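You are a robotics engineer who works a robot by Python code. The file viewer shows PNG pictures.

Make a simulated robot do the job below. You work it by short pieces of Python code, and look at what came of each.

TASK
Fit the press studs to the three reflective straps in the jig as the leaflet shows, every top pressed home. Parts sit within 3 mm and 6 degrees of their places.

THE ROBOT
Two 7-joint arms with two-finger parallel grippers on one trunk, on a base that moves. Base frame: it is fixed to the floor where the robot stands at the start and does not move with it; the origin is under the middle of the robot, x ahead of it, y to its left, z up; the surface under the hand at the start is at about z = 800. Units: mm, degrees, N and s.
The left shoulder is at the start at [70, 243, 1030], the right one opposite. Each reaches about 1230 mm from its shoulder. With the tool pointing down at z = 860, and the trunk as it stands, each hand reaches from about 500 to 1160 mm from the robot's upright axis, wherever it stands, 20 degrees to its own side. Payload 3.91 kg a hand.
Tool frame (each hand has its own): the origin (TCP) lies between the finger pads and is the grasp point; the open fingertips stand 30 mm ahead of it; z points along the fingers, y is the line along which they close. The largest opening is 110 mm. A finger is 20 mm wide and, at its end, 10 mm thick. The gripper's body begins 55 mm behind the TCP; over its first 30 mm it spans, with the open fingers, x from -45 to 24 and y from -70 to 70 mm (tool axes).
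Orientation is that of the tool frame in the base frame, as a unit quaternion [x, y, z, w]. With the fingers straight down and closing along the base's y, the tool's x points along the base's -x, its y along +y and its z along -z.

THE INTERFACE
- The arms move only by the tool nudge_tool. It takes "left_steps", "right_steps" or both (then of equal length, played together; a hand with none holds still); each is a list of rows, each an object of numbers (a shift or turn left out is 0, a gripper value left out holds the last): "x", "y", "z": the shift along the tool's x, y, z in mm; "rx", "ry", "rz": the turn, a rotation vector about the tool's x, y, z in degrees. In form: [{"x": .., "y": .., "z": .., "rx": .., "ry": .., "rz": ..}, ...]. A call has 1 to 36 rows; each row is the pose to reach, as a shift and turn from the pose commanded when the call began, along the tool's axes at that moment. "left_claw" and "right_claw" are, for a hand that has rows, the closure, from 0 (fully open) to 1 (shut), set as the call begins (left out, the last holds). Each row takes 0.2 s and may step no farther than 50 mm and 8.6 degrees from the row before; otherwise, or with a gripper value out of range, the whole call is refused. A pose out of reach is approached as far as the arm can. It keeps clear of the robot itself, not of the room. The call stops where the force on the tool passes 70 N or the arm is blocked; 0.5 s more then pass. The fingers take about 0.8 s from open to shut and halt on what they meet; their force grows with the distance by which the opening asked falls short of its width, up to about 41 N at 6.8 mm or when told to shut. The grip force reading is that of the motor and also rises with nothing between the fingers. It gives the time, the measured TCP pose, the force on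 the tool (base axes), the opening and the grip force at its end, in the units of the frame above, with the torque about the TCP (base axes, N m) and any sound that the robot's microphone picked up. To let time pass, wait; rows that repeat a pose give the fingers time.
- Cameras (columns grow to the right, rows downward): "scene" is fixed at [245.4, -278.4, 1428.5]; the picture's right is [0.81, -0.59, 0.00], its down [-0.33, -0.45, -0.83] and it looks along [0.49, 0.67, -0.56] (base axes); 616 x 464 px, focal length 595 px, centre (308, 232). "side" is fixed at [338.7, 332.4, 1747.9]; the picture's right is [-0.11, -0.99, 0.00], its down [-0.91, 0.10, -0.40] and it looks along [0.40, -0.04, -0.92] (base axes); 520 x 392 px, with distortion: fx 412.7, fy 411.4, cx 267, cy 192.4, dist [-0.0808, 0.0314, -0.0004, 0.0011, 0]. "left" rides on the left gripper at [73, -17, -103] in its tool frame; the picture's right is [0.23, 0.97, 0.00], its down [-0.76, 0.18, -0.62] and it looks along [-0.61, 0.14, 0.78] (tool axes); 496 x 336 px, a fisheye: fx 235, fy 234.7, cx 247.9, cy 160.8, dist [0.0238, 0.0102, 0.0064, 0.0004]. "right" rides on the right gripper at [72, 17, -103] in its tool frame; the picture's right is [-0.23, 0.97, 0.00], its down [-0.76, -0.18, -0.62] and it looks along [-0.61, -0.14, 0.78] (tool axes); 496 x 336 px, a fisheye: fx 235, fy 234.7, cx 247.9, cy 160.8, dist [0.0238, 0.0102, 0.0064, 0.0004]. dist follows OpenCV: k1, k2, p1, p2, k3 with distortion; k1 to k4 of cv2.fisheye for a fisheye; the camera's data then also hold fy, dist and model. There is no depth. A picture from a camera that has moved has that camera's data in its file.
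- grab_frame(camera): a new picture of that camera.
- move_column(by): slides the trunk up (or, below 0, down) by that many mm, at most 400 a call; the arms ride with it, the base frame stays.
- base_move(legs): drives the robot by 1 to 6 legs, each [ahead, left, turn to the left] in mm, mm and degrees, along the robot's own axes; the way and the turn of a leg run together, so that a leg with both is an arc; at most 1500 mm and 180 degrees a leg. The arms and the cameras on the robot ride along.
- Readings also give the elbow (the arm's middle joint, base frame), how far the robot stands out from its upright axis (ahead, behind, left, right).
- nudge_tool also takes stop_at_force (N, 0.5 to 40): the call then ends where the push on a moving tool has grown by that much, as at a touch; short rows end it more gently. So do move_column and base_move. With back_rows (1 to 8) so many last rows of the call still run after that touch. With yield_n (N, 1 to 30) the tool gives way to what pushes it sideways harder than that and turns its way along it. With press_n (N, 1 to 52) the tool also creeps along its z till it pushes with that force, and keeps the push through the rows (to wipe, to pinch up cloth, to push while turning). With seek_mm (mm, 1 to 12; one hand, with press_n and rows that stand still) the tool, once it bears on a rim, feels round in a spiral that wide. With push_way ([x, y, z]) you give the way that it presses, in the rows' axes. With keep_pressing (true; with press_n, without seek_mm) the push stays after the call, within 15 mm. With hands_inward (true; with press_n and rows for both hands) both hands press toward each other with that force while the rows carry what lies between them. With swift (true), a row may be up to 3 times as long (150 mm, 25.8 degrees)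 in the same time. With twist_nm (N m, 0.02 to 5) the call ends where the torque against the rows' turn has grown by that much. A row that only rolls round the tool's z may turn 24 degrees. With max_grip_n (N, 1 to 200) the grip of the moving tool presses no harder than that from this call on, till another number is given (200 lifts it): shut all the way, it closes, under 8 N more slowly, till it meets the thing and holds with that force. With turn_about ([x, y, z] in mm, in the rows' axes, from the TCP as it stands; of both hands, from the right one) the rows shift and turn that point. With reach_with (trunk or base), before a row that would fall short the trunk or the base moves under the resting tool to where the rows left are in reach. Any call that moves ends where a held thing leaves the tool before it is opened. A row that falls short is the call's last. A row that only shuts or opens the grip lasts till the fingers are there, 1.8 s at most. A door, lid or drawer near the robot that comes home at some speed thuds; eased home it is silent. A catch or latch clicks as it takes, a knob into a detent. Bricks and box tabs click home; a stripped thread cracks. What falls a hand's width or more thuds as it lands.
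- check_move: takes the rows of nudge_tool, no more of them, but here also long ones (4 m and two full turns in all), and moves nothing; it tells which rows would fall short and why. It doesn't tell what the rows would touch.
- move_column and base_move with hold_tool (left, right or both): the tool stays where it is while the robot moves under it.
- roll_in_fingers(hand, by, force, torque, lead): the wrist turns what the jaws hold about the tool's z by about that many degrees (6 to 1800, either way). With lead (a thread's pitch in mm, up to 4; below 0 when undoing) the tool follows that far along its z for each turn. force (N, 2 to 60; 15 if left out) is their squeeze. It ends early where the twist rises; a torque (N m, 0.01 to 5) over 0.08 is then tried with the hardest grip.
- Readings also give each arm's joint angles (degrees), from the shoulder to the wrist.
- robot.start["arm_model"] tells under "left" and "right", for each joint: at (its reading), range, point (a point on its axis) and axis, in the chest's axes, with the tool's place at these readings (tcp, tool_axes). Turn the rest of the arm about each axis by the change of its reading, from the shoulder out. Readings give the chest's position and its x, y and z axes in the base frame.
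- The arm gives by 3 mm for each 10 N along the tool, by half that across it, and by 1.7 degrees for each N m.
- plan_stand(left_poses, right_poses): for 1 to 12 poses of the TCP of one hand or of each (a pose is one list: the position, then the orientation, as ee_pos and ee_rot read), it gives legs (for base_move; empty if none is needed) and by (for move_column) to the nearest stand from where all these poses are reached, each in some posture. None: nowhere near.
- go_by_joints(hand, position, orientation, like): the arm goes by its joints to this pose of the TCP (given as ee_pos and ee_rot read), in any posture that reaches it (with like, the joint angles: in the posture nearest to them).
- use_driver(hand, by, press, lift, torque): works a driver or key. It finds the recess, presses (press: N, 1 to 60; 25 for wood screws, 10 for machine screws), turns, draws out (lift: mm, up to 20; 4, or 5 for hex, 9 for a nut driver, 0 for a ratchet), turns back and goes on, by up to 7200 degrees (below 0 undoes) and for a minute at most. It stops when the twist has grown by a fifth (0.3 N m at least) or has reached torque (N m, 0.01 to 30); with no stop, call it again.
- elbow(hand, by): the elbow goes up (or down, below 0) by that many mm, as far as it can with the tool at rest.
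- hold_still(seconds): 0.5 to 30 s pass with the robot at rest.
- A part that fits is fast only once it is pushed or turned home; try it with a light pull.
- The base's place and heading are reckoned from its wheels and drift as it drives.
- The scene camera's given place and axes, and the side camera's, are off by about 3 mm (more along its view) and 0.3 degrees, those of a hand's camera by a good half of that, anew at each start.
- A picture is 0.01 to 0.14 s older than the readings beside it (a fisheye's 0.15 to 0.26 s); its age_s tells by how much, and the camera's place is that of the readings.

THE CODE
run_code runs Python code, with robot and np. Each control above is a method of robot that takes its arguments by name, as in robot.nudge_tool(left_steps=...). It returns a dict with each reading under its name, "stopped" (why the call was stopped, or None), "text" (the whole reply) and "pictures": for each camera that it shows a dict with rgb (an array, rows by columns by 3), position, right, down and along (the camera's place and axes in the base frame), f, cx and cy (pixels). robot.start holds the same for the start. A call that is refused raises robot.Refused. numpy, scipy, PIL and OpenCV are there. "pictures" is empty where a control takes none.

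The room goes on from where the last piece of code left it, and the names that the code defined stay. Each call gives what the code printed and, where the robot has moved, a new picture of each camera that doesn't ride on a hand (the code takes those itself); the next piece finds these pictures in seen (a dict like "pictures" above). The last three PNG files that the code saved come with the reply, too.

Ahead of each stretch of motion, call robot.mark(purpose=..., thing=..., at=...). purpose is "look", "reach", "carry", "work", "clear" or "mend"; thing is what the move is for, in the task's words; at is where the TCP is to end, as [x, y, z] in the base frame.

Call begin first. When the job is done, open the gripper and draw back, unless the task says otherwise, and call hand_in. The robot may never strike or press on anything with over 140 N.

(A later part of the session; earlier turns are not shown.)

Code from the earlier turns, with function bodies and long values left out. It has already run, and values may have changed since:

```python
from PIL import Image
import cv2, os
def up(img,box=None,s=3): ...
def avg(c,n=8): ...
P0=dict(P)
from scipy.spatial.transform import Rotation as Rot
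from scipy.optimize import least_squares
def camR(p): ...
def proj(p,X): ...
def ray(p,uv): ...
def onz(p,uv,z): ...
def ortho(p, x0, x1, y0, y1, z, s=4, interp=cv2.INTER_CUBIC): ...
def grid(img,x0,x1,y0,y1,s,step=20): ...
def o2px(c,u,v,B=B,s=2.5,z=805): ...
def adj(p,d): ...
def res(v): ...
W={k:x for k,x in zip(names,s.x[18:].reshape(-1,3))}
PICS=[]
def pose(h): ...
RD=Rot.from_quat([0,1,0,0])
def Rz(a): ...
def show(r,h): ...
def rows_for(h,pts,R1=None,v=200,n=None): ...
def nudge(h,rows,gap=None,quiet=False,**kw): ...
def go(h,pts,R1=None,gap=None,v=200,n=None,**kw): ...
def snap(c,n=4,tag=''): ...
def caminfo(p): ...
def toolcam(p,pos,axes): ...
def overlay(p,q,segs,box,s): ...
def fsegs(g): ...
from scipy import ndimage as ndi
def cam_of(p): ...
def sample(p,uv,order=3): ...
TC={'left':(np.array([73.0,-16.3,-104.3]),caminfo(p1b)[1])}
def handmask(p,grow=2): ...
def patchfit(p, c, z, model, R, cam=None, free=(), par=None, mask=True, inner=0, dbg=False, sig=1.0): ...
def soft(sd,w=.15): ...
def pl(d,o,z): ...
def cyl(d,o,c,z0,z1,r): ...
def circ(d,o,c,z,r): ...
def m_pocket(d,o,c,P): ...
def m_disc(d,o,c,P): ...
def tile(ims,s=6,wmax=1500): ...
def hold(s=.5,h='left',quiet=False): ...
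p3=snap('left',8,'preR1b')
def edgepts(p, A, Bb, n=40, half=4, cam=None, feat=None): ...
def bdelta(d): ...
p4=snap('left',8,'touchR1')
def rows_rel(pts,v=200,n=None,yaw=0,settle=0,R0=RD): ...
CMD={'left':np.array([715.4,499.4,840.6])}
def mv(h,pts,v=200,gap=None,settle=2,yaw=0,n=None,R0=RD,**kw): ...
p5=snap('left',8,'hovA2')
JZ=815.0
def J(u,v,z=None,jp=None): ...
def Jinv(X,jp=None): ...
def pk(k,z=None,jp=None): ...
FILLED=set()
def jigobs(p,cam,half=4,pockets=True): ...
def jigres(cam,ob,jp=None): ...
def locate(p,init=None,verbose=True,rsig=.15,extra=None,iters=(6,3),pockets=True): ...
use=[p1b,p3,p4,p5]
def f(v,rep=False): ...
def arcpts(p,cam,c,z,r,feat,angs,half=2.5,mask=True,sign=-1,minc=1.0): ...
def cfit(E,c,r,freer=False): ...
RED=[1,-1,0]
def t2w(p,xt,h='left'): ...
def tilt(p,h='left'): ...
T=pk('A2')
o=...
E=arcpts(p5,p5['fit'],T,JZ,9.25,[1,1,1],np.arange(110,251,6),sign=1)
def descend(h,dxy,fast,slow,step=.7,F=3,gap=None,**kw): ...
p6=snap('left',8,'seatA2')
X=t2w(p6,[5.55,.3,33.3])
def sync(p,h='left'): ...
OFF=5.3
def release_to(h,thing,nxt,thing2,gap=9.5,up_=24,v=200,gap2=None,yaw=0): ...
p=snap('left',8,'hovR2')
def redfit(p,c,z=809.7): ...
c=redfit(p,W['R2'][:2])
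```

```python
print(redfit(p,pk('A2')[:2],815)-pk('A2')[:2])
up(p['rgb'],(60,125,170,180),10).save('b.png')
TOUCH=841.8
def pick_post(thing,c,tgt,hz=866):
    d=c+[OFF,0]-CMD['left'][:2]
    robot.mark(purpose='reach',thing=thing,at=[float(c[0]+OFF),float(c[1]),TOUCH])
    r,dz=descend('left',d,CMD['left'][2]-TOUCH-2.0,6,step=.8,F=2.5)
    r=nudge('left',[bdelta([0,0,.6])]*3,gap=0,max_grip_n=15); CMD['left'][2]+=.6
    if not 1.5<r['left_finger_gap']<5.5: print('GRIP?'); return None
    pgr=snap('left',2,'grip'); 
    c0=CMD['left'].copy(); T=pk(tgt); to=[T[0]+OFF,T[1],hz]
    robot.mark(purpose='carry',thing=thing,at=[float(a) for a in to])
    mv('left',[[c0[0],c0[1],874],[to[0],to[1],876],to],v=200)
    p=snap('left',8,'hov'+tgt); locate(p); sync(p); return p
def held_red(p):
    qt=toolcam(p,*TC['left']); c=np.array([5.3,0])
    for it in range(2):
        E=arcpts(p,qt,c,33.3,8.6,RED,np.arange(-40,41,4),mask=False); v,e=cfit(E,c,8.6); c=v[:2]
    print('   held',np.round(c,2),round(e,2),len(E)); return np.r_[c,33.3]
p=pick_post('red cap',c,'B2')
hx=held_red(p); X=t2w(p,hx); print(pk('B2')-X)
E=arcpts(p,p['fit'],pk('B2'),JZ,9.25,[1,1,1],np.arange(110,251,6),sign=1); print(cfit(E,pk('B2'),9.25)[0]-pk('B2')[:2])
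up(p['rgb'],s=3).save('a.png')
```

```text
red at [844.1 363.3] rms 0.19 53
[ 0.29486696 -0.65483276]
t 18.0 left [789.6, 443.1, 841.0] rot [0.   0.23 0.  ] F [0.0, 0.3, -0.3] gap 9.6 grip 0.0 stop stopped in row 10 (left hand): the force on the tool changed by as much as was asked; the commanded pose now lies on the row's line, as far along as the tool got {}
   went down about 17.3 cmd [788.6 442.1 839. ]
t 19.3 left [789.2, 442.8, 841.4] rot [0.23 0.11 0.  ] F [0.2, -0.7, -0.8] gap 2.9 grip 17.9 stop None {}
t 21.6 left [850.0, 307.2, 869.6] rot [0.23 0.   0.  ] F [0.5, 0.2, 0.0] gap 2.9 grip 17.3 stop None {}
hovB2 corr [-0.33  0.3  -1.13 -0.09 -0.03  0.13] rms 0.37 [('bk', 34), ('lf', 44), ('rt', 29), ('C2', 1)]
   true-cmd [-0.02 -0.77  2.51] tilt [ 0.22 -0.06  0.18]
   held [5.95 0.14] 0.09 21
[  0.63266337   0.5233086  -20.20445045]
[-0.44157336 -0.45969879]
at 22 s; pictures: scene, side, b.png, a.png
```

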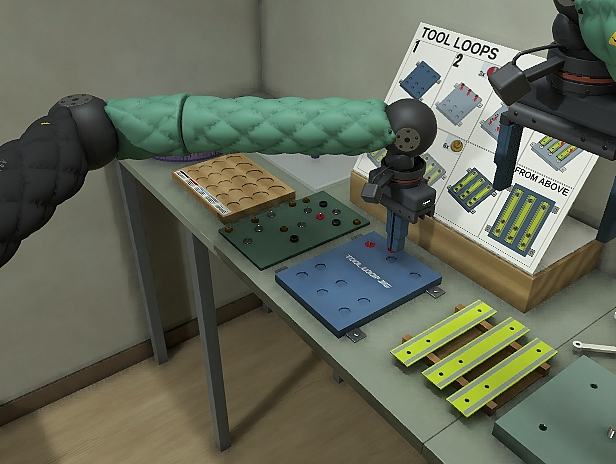

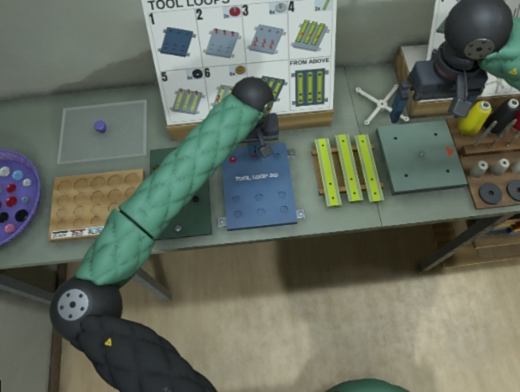

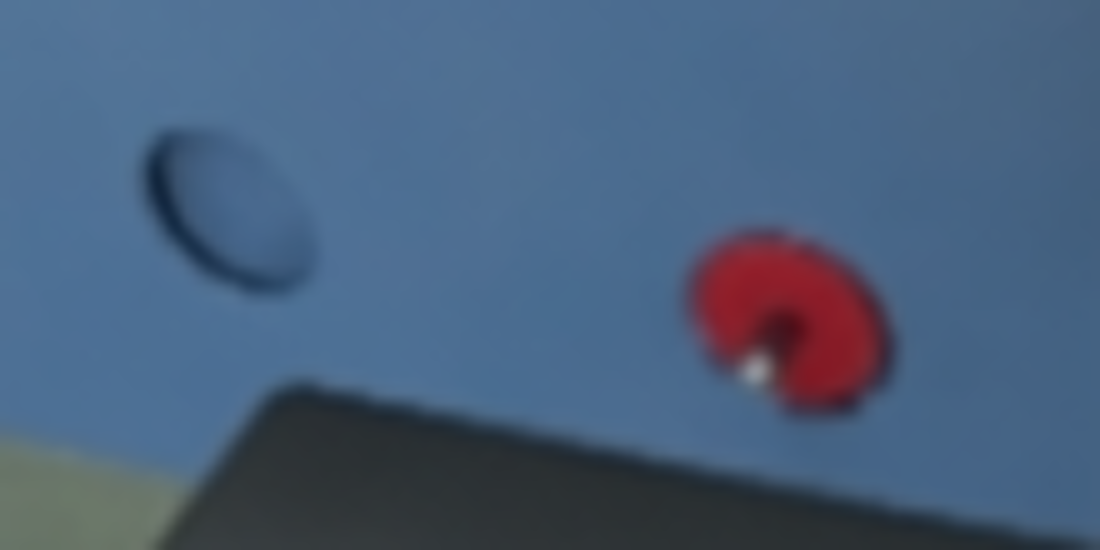

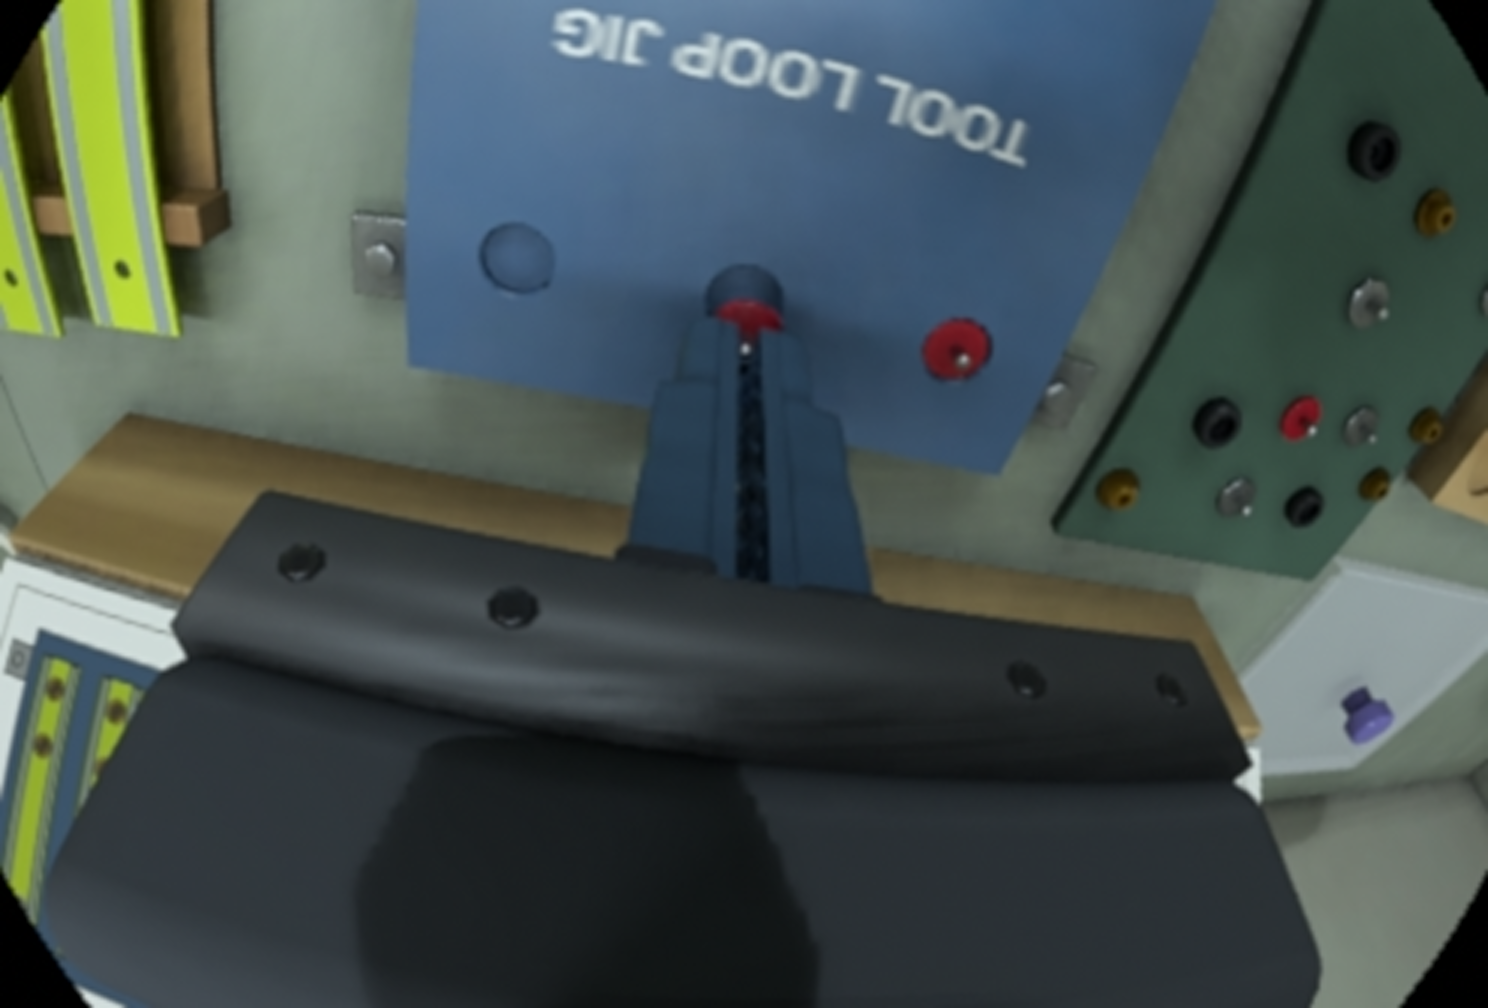

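```python
pgr=[q for q in PICS if q['tag']=='grip'][-1]; ph=[q for q in PICS if q['tag']=='hovR2'][-1]
locate(pgr); print(t2w(pgr,[0,0,0])-t2w(ph,[0,0,0]),'asked (0.91,-0.22)',tilt(pgr),tilt(ph))
print(t2w(pgr,[0,0,33])-t2w(ph,[0,0,33]), held_red(pgr))
print(t2w(p4,[0,0,33])-t2w(p3,[0,0,33]),'asked 1.5,1.4')
print(t2w(p6,[0,0,33])-t2w(p5,[0,0,33]),'asked -.6,1.1')
PB=np.array([-.2,-.3])
DR=np.array([.4,-.2])
def place_post(thing,p,hx,tgt):
    X=t2w(p,hx); T=pk(tgt); d=T[:2]+PB-X[:2]-DR; hgt=X[2]-813.4
    robot.mark(purpose='carry',thing=thing,at=[float(a) for a in CMD['left']+[d[0],d[1],-hgt]])
    r,dz=descend('left',d,hgt-3.5,8)
    q=snap('left',8,'seat'+tgt); locate(q); sync(q); Y=t2w(q,hx); print('   asked',np.round(d,2),'got',np.round(Y-X,2),'vs pocket',np.round(Y-T-[*PB,0],2))
    return q,Y-T-[*PB,0]
q,e=place_post('red cap',p,hx,'B2')
up(q['rgb'],(200,70,300,150),10).save('a.png')
```

```text
grip corr [ 0.3  -0.85  0.64 -0.01  0.14  0.02] rms 0.23 [('bk', 24), ('lf', 38), ('rt', 13), ('A1', 1), ('B1', 1), ('B2', 1), ('C2', 1)]
[  1.33487592  -0.97554701 -14.64371829] asked (0.91,-0.22) [0.29 0.17 0.09] [0.03 0.23 0.1 ]
   held [5.76 0.05] 0.06 21
[  1.36376296  -0.82158007 -14.64339301] [ 5.75581561  0.0520945  33.3       ]
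[  1.61378876   1.46554576 -14.47515283] asked 1.5,1.4
[  0.29130658   0.82453392 -19.83004082] asked -.6,1.1
t 24.1 left [850.1, 309.5, 847.5] rot [0.11 0.11 0.  ] F [-0.4, 0.3, 0.3] gap 2.9 grip 18.1 stop stopped in row 10 (left hand): the force on the tool changed by as much as was asked; the commanded pose now lies on the row's line, as far along as the tool got {}
   went down about 21.1 cmd [849.4 307.6 847.4]
seatB2 corr [ 0.51 -1.17 -1.39  0.03 -0.01  0.04] rms 0.38 [('bk', 34), ('lf', 45), ('rt', 29), ('C2', 1)]
   true-cmd [ 0.33 -0.37  0.26] tilt [ 0.15 -0.02  0.16]
   asked [0.03 0.42] got [ 3.400e-01  2.000e-02 -2.084e+01] vs pocket [-0.09 -0.21 -0.63]
at 24 s; pictures: scene, side, a.png
```

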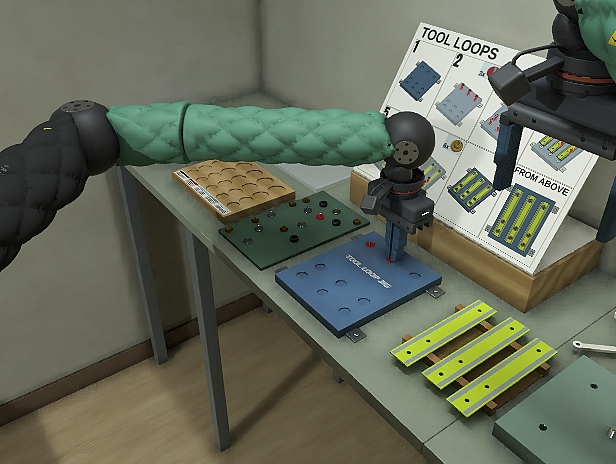

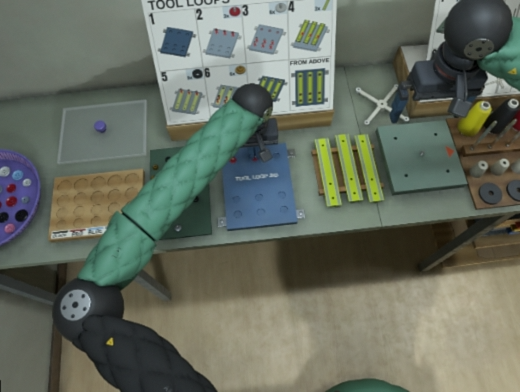

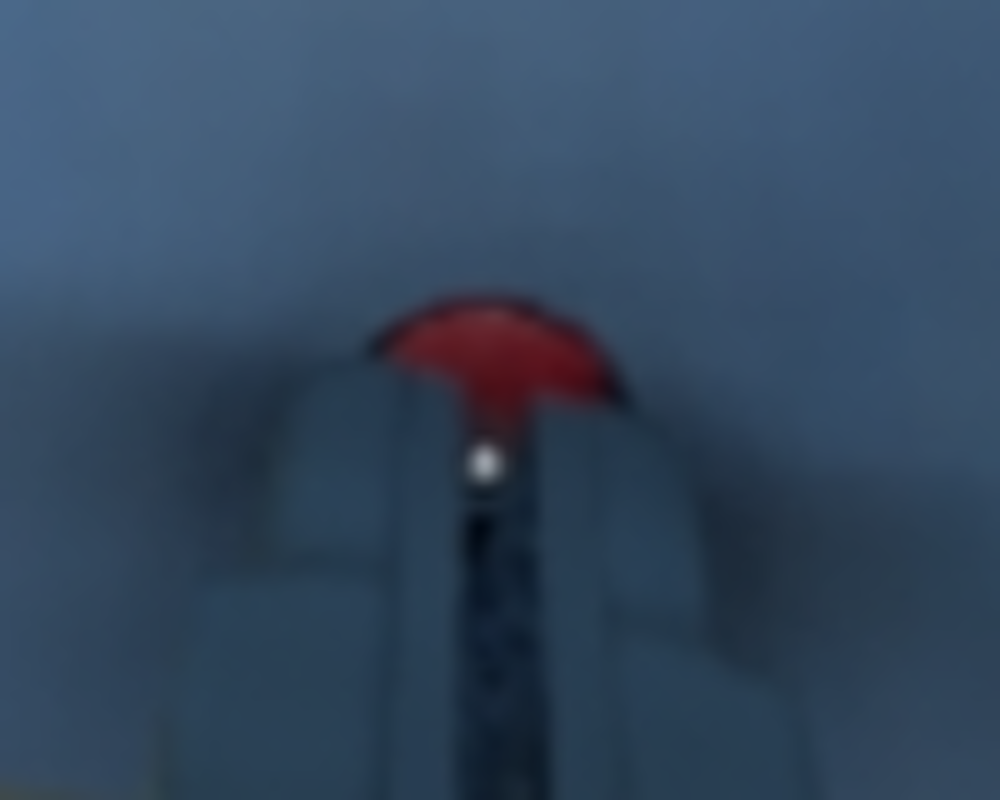

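```python
FILLED.add('B2')
r=release_to('left','red cap',[W['R3'][0]+OFF,W['R3'][1],856],'red cap')
p=snap('left',8,'hovR3'); locate(p); sync(p)
c=redfit(p,W['R3'][:2]); print(c+[OFF,0]-CMD['left'][:2])
for k in('A2','B2'): print(redfit(p,pk(k)[:2],815)-pk(k)[:2])
up(p['rgb'],s=3).save('a.png')
sc=avg('scene',6); up(sc['rgb'],(350,225,430,290),12).save('b.png')
```

```text
t 26.9 left [838.5, 501.2, 857.0] rot [0.11 0.11 0.  ] F [-0.3, -0.2, -0.1] gap 10.1 grip 0.0 stop None {}
hovR3 corr [-0.63 -1.45  0.34 -0.03  0.02  0.06] rms 0.12 [('bk', 46), ('lf', 33)]
   true-cmd [-0.33  0.85  0.86] tilt [0.2  0.03 0.15]
   red at [833.13 498.37] rms 0.15 34
[ 0.56219495 -0.37951122]
   red at [843.66 363.29] rms 0.13 58
[-0.14635337 -0.66679015]
   red at [843.97 307.31] rms 0.24 60
[-0.07636785 -0.63973469]
at 27 s; pictures: scene, side, a.png, b.png
```

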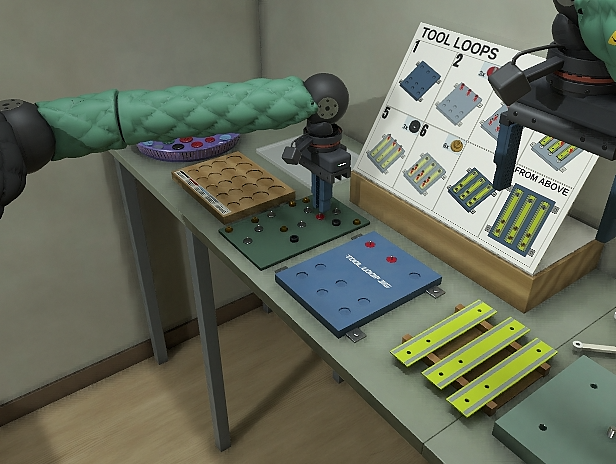

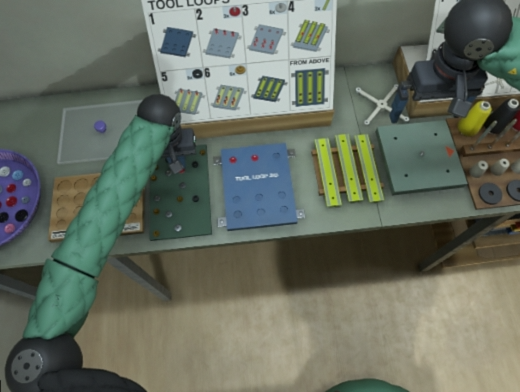

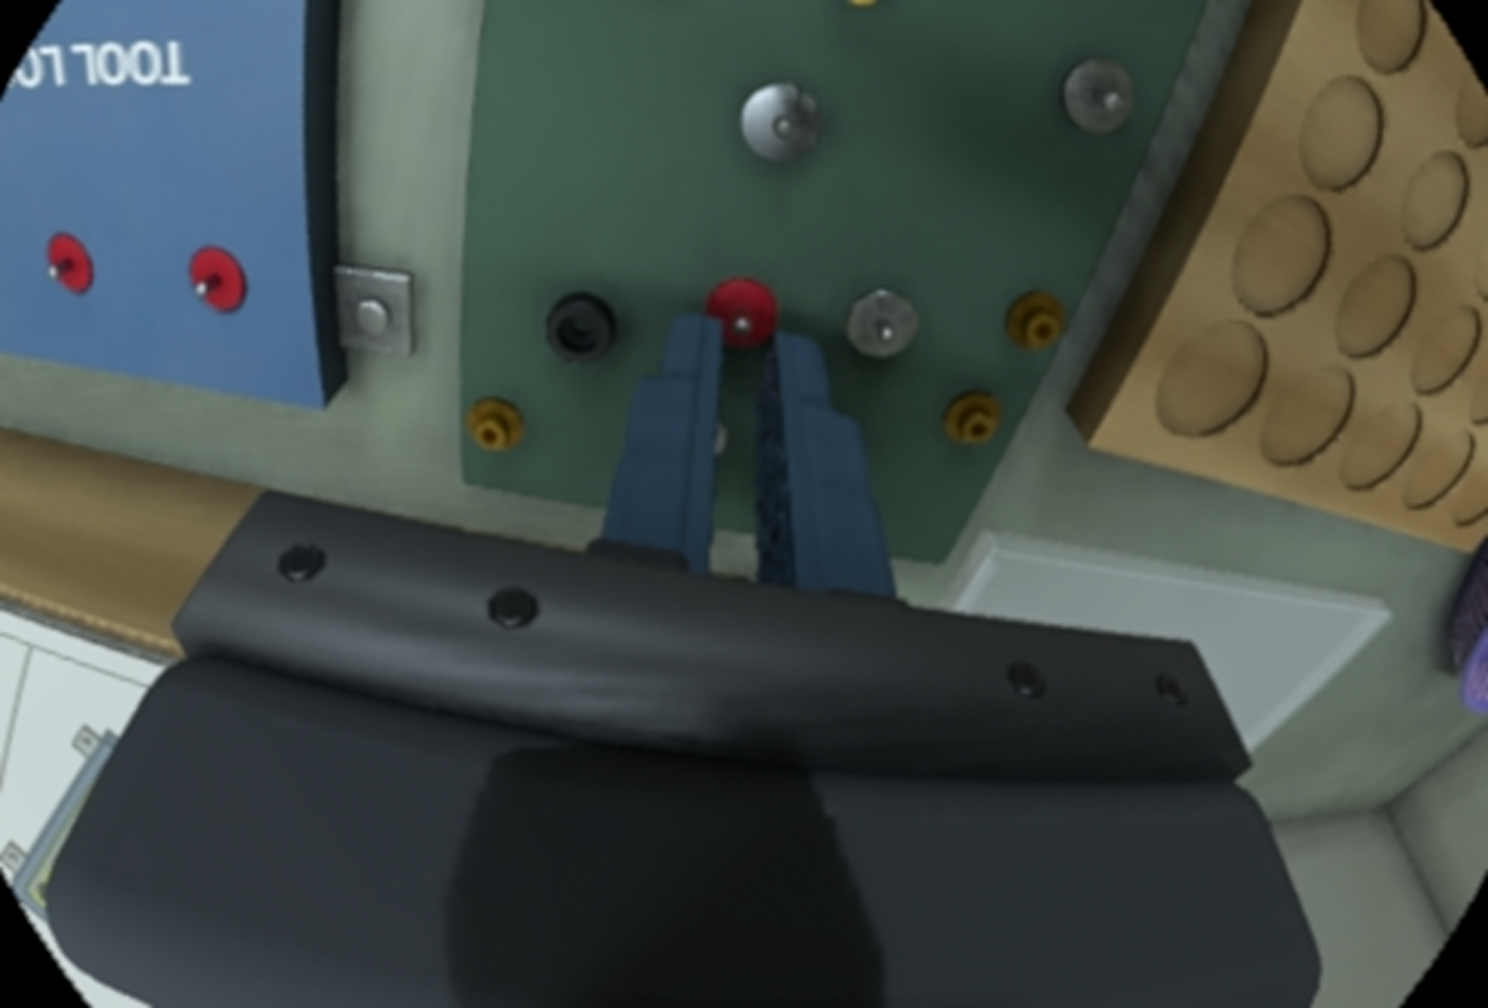

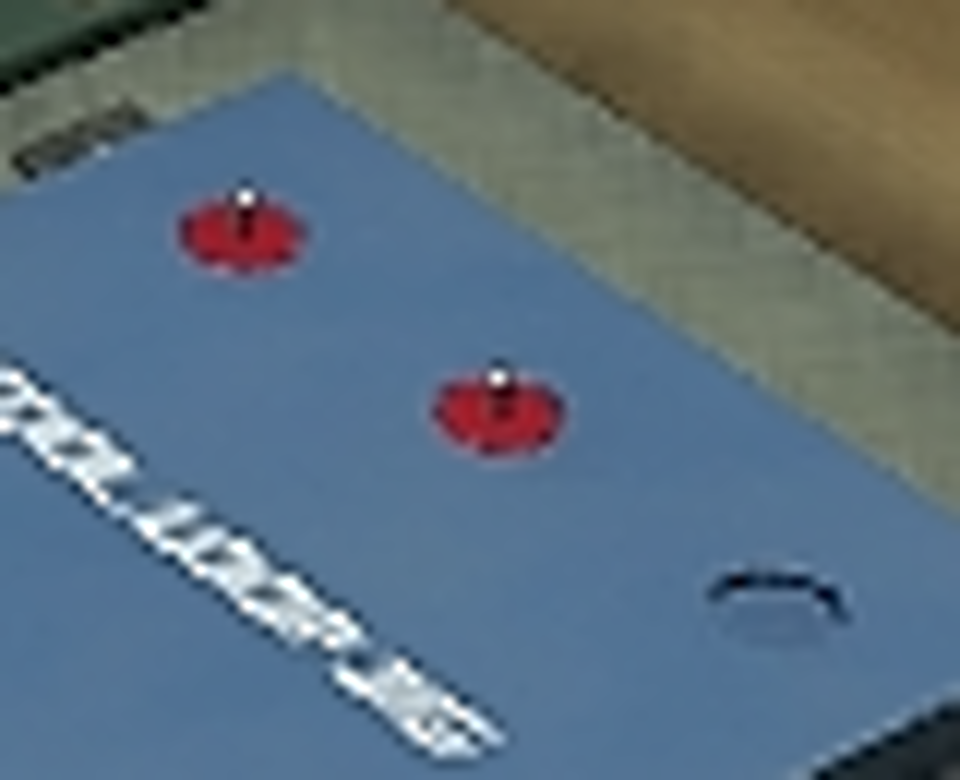

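```python
TOUCH=841.4
def pick_post(thing,c,tgt,hz=866,touch=None):
    touch=touch or TOUCH
    d=c+[OFF,0]-CMD['left'][:2]-DR
    robot.mark(purpose='reach',thing=thing,at=[float(c[0]+OFF),float(c[1]),touch])
    r,dz=descend('left',d,CMD['left'][2]-touch-1.5,6,step=.8,F=2.5)
    zr=r['left_ee_pos'][2]
    if r['stopped'] is None or abs(zr-touch)>3: print('TOUCH?'); return None
    CMD['left']=np.array([c[0]+OFF,c[1],touch])
    r=nudge('left',[bdelta([0,0,.5])]*3,gap=0,max_grip_n=15); CMD['left'][2]+=.5
    if not 1.5<r['left_finger_gap']<5.5: print('GRIP?'); return None
    pgr=snap('left',3,'grip'); 
    c0=CMD['left'].copy(); T=pk(tgt); to=[T[0]+OFF,T[1],hz]
    robot.mark(purpose='carry',thing=thing,at=[float(a) for a in to])
    mv('left',[[c0[0],c0[1],874],[to[0],to[1],876],to],v=200)
    p=snap('left',8,'hov'+tgt); locate(p); sync(p); return p
p=pick_post('red cap',c,'C2')
hx=held_red(p); X=t2w(p,hx); print(pk('C2')-X)
E=arcpts(p,p['fit'],pk('C2'),JZ,9.25,[1,1,1],np.arange(110,251,6),sign=1); dd=cfit(E,pk('C2'),9.25)[0]-pk('C2')[:2]; print(dd)
up(p['rgb'],s=2).save('b.png')
if np.linalg.norm(dd-[-.44,-.38])<.5 and np.linalg.norm(hx[:2]-[5.5,.1])<1.5:
    q,e=place_post('red cap',p,hx,'C2')
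    up(q['rgb'],(200,70,300,150),8).save('a.png')
```

```text
t 29.3 left [838.8, 499.8, 841.2] rot [0.11 0.11 0.  ] F [0.5, 0.3, 1.0] gap 10.1 grip 0.3 stop stopped in row 10 (left hand): the force on the tool changed by as much as was asked; the commanded pose now lies on the row's line, as far along as the tool got {}
   went down about 18.0 cmd [838.  498.6 838.9]
t 30.6 left [838.7, 500.0, 841.2] rot [0.   0.34 0.  ] F [-0.4, -0.7, -0.3] gap 2.7 grip 17.8 stop None {}
t 33.4 left [849.1, 253.7, 864.9] rot [0.   0.34 0.  ] F [-0.4, 0.5, 0.2] gap 2.7 grip 18.3 stop None {}
hovC2 corr [ 0.11 -1.38  0.49 -0.01 -0.03  0.04] rms 0.16 [('bk', 34), ('lf', 51), ('rt', 31)]
   true-cmd [-0.29 -0.62 -0.37] tilt [-0.02  0.2   0.15]
   held [4.76 0.36] 0.11 21
[ -0.1260636    0.28312182 -17.35004705]
[-0.18417931 -0.72859903]
t 35.8 left [849.2, 252.9, 848.0] rot [0.   0.23 0.  ] F [1.1, 0.3, 0.4] gap 2.7 grip 18.1 stop stopped in row 10 (left hand): the force on the tool changed by as much as was asked; the commanded pose now lies on the row's line, as far along as the tool got {}
   went down about 19.0 cmd [848.6 251.5 846.7]
seatC2 corr [ 0.62  0.01  0.22 -0.05  0.06  0.01] rms 0.37 [('bk', 34), ('lf', 47), ('rt', 32), ('A1', 1)]
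   true-cmd [0.36 0.03 1.03] tilt [-0.16  0.21  0.06]
   asked [-0.73  0.18] got [ -0.37   0.13 -17.92] vs pocket [-0.05  0.15 -0.57]
at 36 s; pictures: scene, side, b.png, a.png
```

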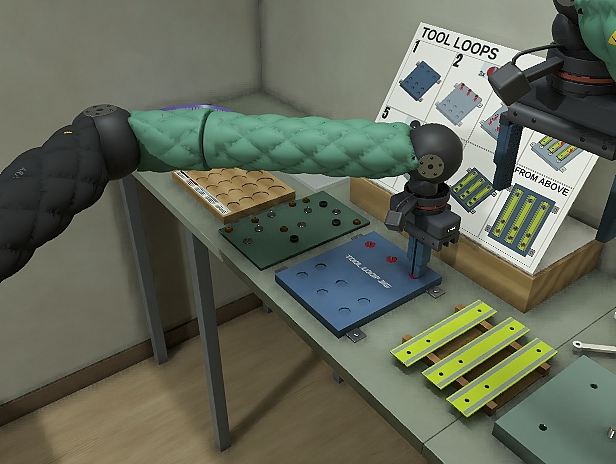

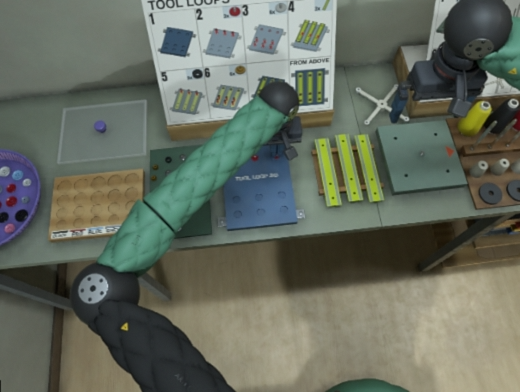

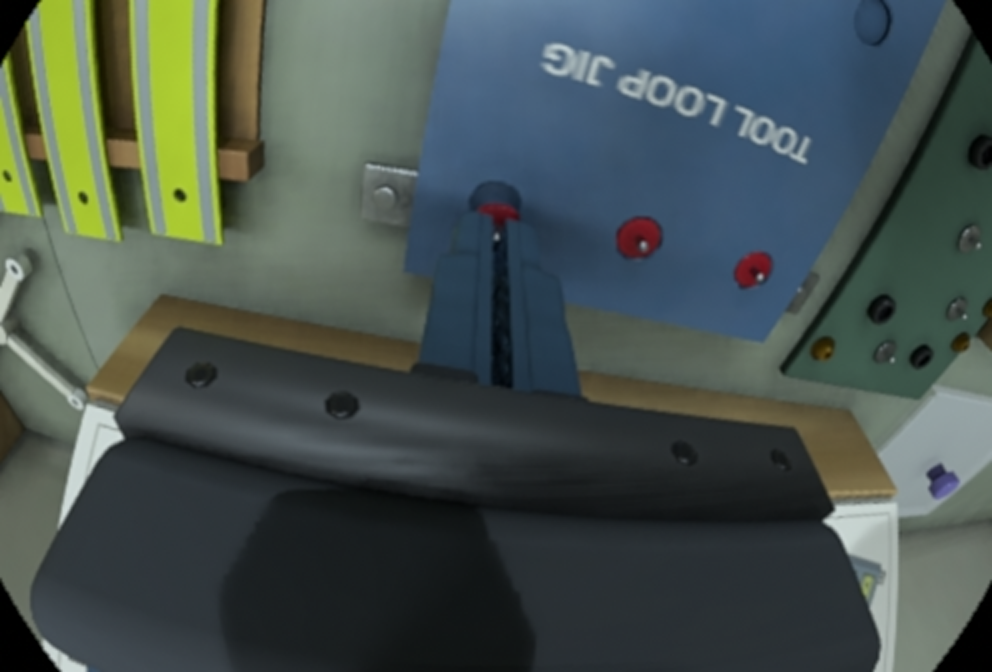

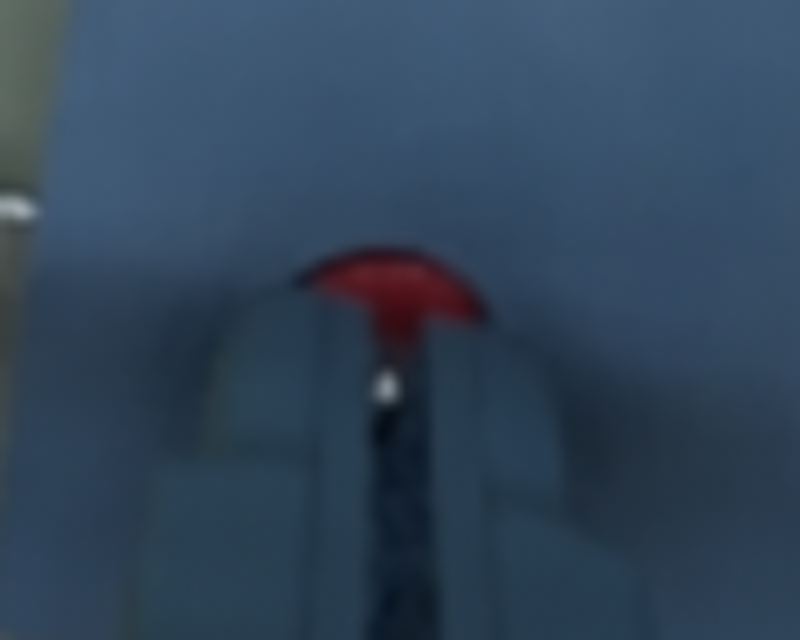

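```python
SIL=[1.05,-1,0]
def discfit(p,c,z,r,feat,freer=False,angs=np.arange(0,360,6),cam=None,minc=1.5,sign=-1):
    c=np.array(c[:2],float)
    for it in range(3):
        E=arcpts(p,cam or p['fit'],c,z,r,feat,angs,half=3 if it==0 else 2,minc=minc,sign=sign)
        if len(E)<10: return None,9,0
        v,e=cfit(E,c,r,freer); c=v[:2]
    return v,e,len(E)
good=[q for q in PICS if 'fit' in q and q['tag']!='grip']
def tri(k,z,r,feat,maxd=260,sign=-1):
    rays=[]
    for q in good:
        if np.linalg.norm(q['fit']['position']-W[k])>maxd: continue
        v,e,n=discfit(q,W[k][:2]+[0,1],z,r,feat,True,sign=sign)
        if n>=48 and e<.45: rays.append((q['fit']['position'],np.r_[v[:2],z],v[2],e,q['tag']))
    if not rays: print(k,'none'); return
    def f(X): return np.concatenate([ (o[:2]+(P_[:2]-o[:2])*(X[2]-o[2])/(z-o[2])-X[:2])*150/np.linalg.norm(o-P_) for o,P_,_,_,_ in rays]+[[(X[2]-z)*.1]])
    s=least_squares(f,rays[0][1]); print(k,np.round(s.x,2),len(rays),'rms',round(float(np.std(s.fun)),2),'r',np.round([a[2] for a in rays],2)); return s.x
for k in['S1','S2','S3','S4','S5','S6']:
    x=tri(k,809.5,8.4,SIL)
    if x is not None: W[k]=x
```

```text
S1 [677.74 511.15 808.24] 3 rms 0.13 r [8.62 8.56 8.58]
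S2 [714.75 532.47 809.96] 2 rms 0.02 r [8.86 8.72]
S3 [760.47 560.46 810.48] 3 rms 0.12 r [8.66 8.64 8.63]
S4 [788.08 496.4  809.51] 4 rms 0.15 r [8.78 8.76 8.76 8.54]
S5 [828.   531.64 809.16] 4 rms 0.21 r [8.77 8.82 8.65 8.7 ]
S6 [870.17 494.38 808.91] 2 rms 0.05 r [8.75 8.66]
at 36 s; pictures: none, as the robot has not moved
```

```python
# leaflet corners, for clearance
for a,b in[((353,171),(167,125)),((533,273),(332,110))]:
    def f(X): return np.r_[proj(P0['scene'],X)[0]-a,proj(P0['side'],X)[0]-b]
    print(np.round(least_squares(f,[930,300,850]).x))
def f(X): return np.r_[proj(P0['scene'],X)[0]-(421,22),X[1]-520]
print(np.round(least_squares(f,[1030,520,1050]).x))
FILLED.add('C2')
def hover_post(k,prev):
    r=release_to('left',prev,[W[k][0]+OFF,W[k][1],856],'silver post')
    p=snap('left',8,'hov'+k); locate(p); sync(p)
    v,e,n=discfit(p,W[k],809.6,8.72,SIL); print('   silver at',v if v is None else np.round(v,2),round(e,2),n,'map',np.round(W[k],1))
    return p,v,e,n
p,c,e,n=hover_post('S6','red cap')
up(p['rgb'],s=3).save('a.png')
for k in('A2','B2','C2'): print(discfit(p,pk(k),815,8.72,RED))
```

```text
[936. 522. 866.]
[936.  98. 874.]
[1085.  520. 1134.]
t 39.0 left [874.8, 495.7, 856.7] rot [0.34 0.   0.  ] F [-0.6, -0.6, 0.3] gap 9.4 grip 0.0 stop None {}
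hovS6 corr [ 0.46  0.72 -0.16  0.01 -0.   -0.01] rms 0.08 [('bk', 41), ('lf', 20)]
   true-cmd [ 0.27 -0.11  0.37] tilt [ 0.17 -0.06  0.16]
   silver at [870.25 493.54] 0.35 34 map [870.2 494.4 808.9]
(array([843.76251832, 363.43725359]), 0.18618901668918633, 60)
(array([844.02870646, 307.53658434]), 0.13486253848563579, 41)
(None, 9, 0)
at 39 s; pictures: scene, side, a.png
```

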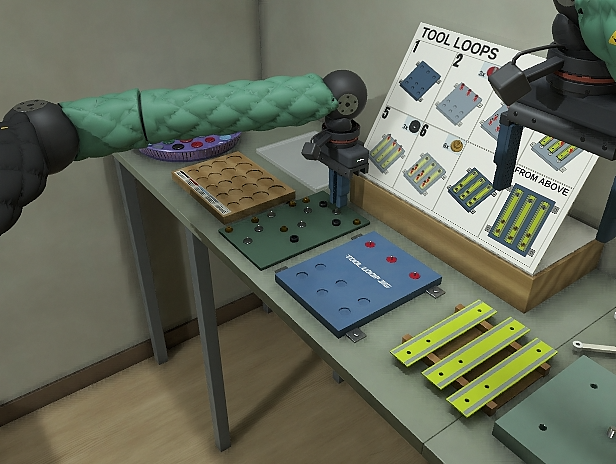

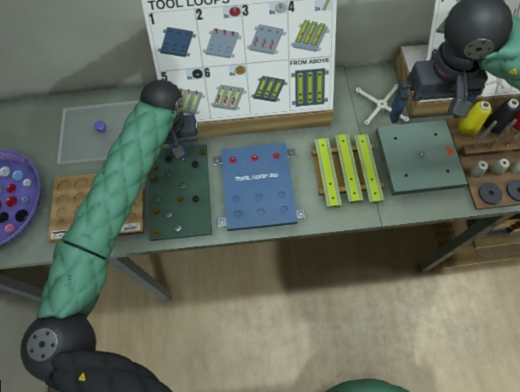

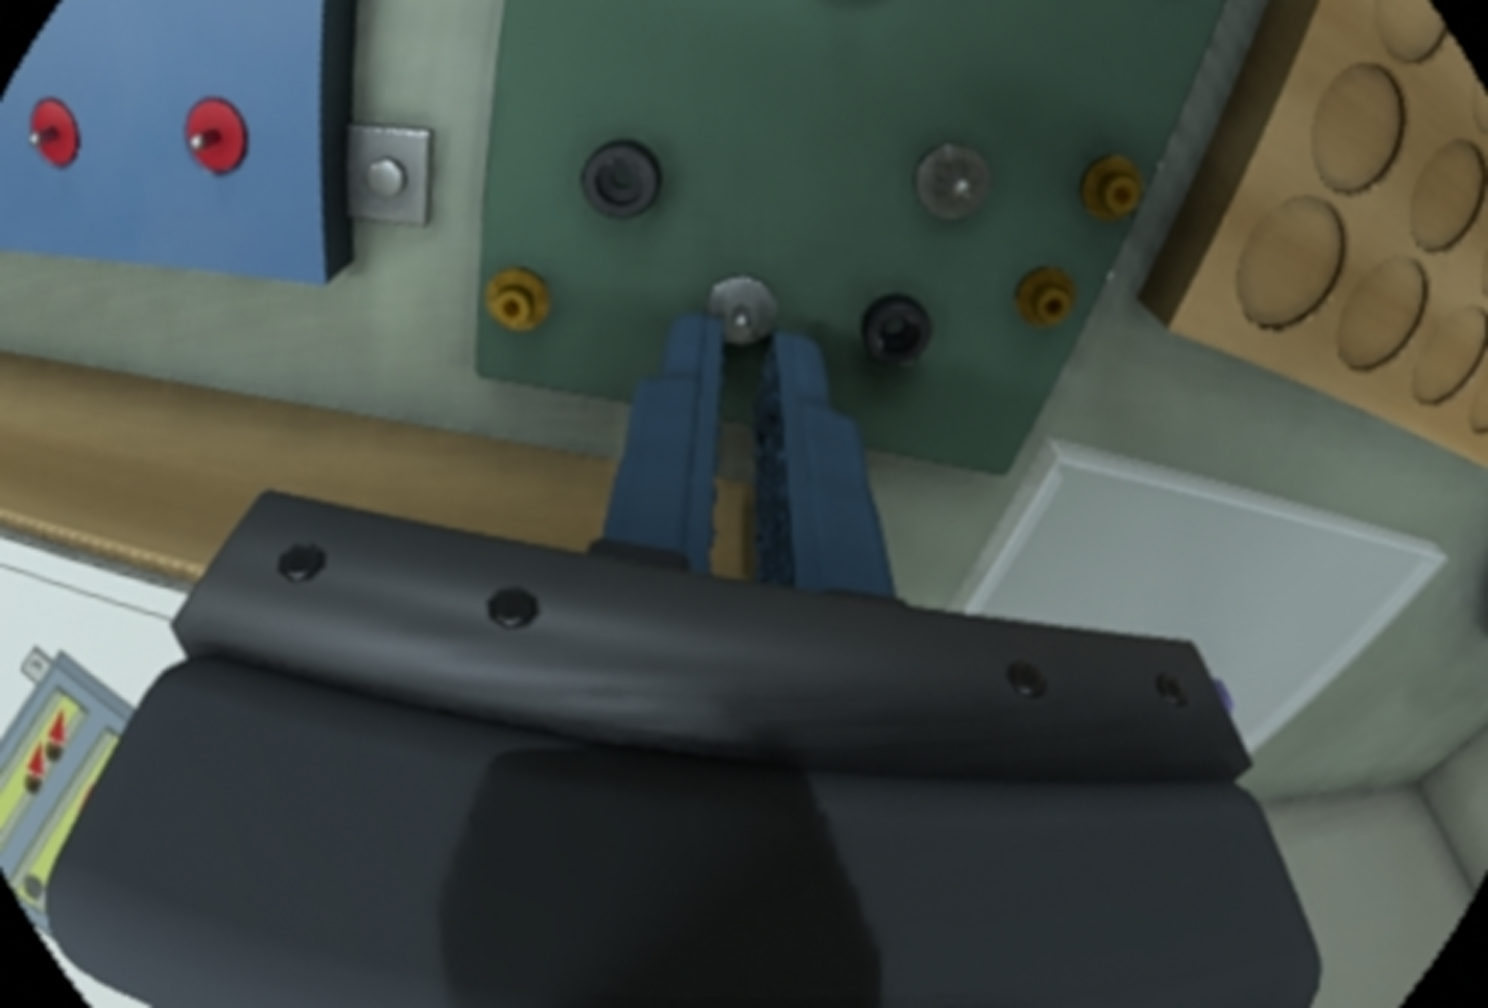

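```python
p=pick_post('silver post',c,'C1')
pgr=[q for q in PICS if q['tag']=='grip'][-1]
def held_sil(p,feat=[1,0,-1],minc=1.5):
    qt=toolcam(p,*TC['left']); c=np.array([5.3,0])
    for it in range(2):
        E=arcpts(p,qt,c,33.3,8.6,feat,np.arange(-40,41,4),mask=False,minc=minc); v,e=cfit(E,c,8.6); c=v[:2]
    print('   held',np.round(c,2),round(e,2),len(E)); return np.r_[c,33.3]
hx=held_sil(p); held_sil(pgr,SIL,.5)
def direct(p,k):
    E=arcpts(p,p['fit'],pk(k),JZ,9.25,[1,1,1],np.arange(110,251,6),sign=1); dd=cfit(E,pk(k),9.25)[0]-pk(k)[:2]; print('   pocket direct',np.round(dd,2)); return dd
direct(p,'C1'); print(pk('C1')-t2w(p,hx))
Image.fromarray(np.hstack([np.array(up(a['rgb'],(215,75,285,135),10)) for a in(pgr,p)])).save('a.png')
up(p['rgb'],s=2).save('b.png')
```

```text
t 41.0 left [876.1, 496.4, 841.6] rot [0.34 0.   0.  ] F [0.0, 0.4, 0.4] gap 9.5 grip 0.2 stop stopped in row 7 (left hand): the force on the tool changed by as much as was asked; the commanded pose now lies on the row's line, as far along as the tool got {}
   went down about 15.9 cmd [875.2 493.7 840.5]
t 42.1 left [874.9, 495.3, 840.8] rot [ 0.    0.11 -0.11] F [0.8, -0.9, -0.4] gap 2.7 grip 17.8 stop None {}
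t 45.2 left [737.9, 252.9, 866.1] rot [ 0.    0.11 -0.11] F [0.4, -0.5, 0.4] gap 2.8 grip 17.7 stop None {}
hovC1 corr [ 0.11  1.49  1.31 -0.6   0.03  0.12] rms 0.45 [('fr', 45), ('lf', 49), ('rt', 38), ('A0', 1), ('A1', 1), ('B0', 1), ('B1', 1), ('C0', 1)]
   true-cmd [-1.6   1.04  0.59] tilt [-0.61  0.13  0.14]
   held [5.52 5.99] 0.99 16
   held [ 3.52 -0.58] 0.26 21
   pocket direct [ 0.28 -0.28]
[  1.91036815  -6.66385658 -18.24302801]
at 45 s; pictures: scene, side, a.png, b.png
```

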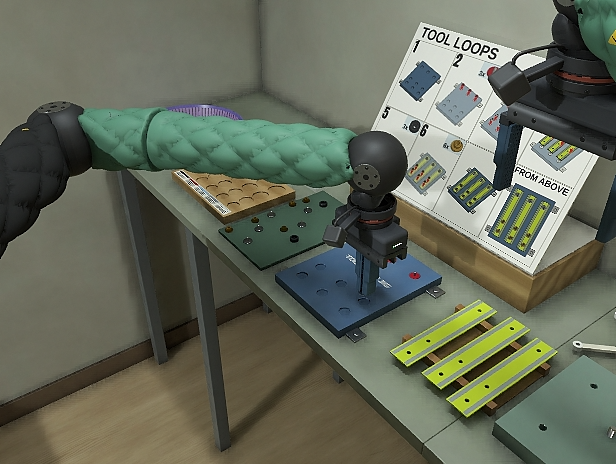

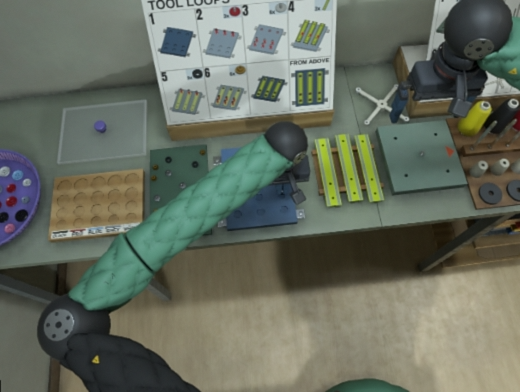

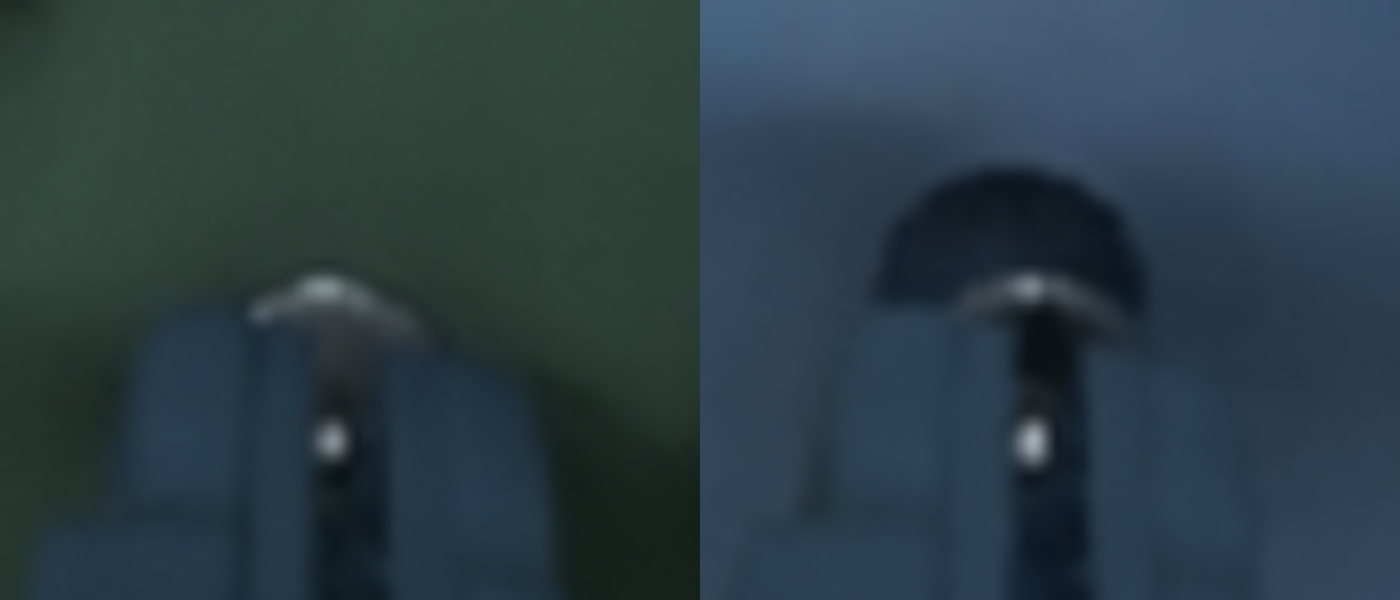

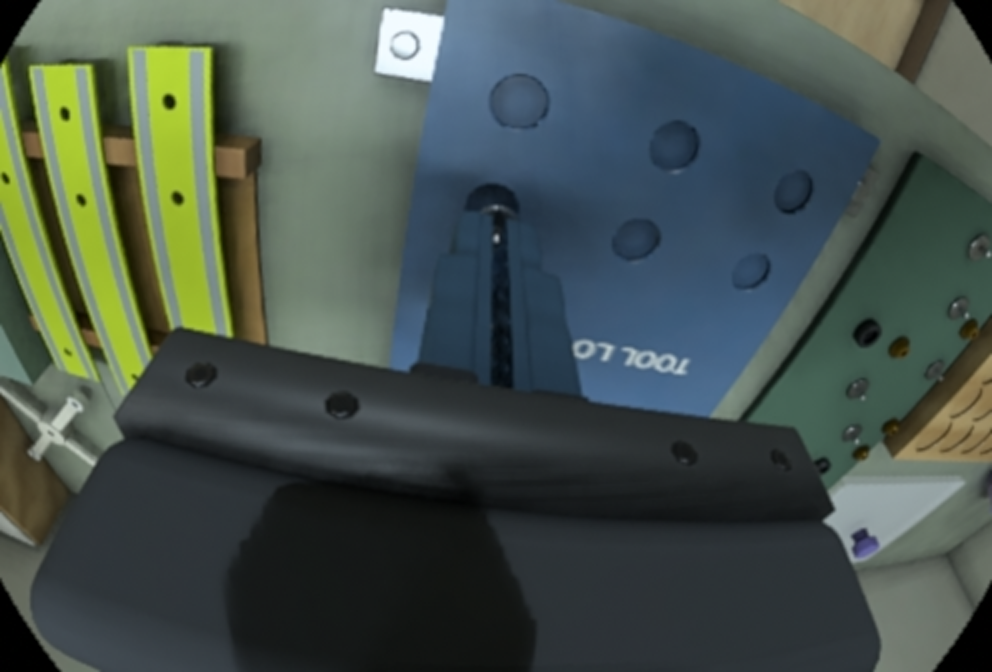

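```python
def tip_px(p,u0=248,v0=118,ru=4,rv=7):
    g=p['rgb'][v0-rv:v0+rv+1,u0-ru:u0+ru+1].astype(float)[...,:2].min(2); j=np.unravel_index(np.argmax(ndi.gaussian_filter(g,.7)),g.shape)
    vv,uu=np.mgrid[:g.shape[0],:g.shape[1]]; w=np.maximum(g-.55*g.max(),0)*(np.hypot(vv-j[0],uu-j[1])<3.2)
    return np.array([u0-ru+(w*uu).sum()/w.sum(),v0-rv+(w*vv).sum()/w.sum()])
for q in PICS:
    if q['tag'] in('hovA2','hovB2','hovC2','hovC1','gripR1','grip'):
        t=tip_px(q); qt=toolcam(q,*TC['left']); print(q['tag'],np.round(t,2),np.round(onz(qt,t,24)[0],2))
cam=p['fit']
for nm,e in p['ob']:
    u=Jinv(onz(cam,e,JZ)); print('  ',nm,np.round(np.median(u,0),2),np.round(np.std(u,0),2))
for k in['A0','A1','B0','B1','C0']:
    v,e,n=discfit(p,pk(k),JZ,9.25,[1,1,1],True,sign=1); print(k,np.round(Jinv(v[None,:2]),2),round(v[2],2),round(e,2),n)
B5=(650,780,210,410)
Image.fromarray(grid(ortho(dict(p['fit'],rgb=p['rgb']),*B5,815,7),*B5,7,10)).save('b.png')
```

```text
gripR1 [247.91 116.7 ] [ 6.97 -0.03 24.  ]
hovA2 [248.03 116.72] [ 6.97  0.04 24.  ]
grip [247.91 115.84] [ 7.55 -0.16 24.  ]
hovB2 [248.03 115.74] [ 7.63 -0.11 24.  ]
grip [247.76 117.88] [ 6.15  0.07 24.  ]
hovC2 [247.8  117.99] [ 6.08  0.11 24.  ]
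grip [247.69 118.57] [ 5.67  0.14 24.  ]
hovC1 [247.74 118.69] [ 5.6   0.18 24.  ]
   fr [-35.2   21.23] [ 0.07 36.18]
   lf [42.38 85.15] [43.93  0.14]
   rt [ 35.41 -85.62] [34.61  0.11]
   A0 [ 0.09 55.77] [0. 0.]
   A1 [38.87 55.84] [0. 0.]
   B0 [ 0.04 -0.04] [0. 0.]
   B1 [39.11  0.05] [0. 0.]
   C0 [ -0.09 -56.13] [0. 0.]
A0 [[ 0.17 55.64]] 9.21 0.29 60
A1 [[38.78 55.85]] 9.21 0.27 60
B0 [[-0.33 -0.17]] 9.33 0.27 60
B1 [[38.88  0.05]] 9.36 0.36 60
C0 [[ -0.06 -56.22]] 9.77 0.27 60
at 45 s; pictures: b.png
```

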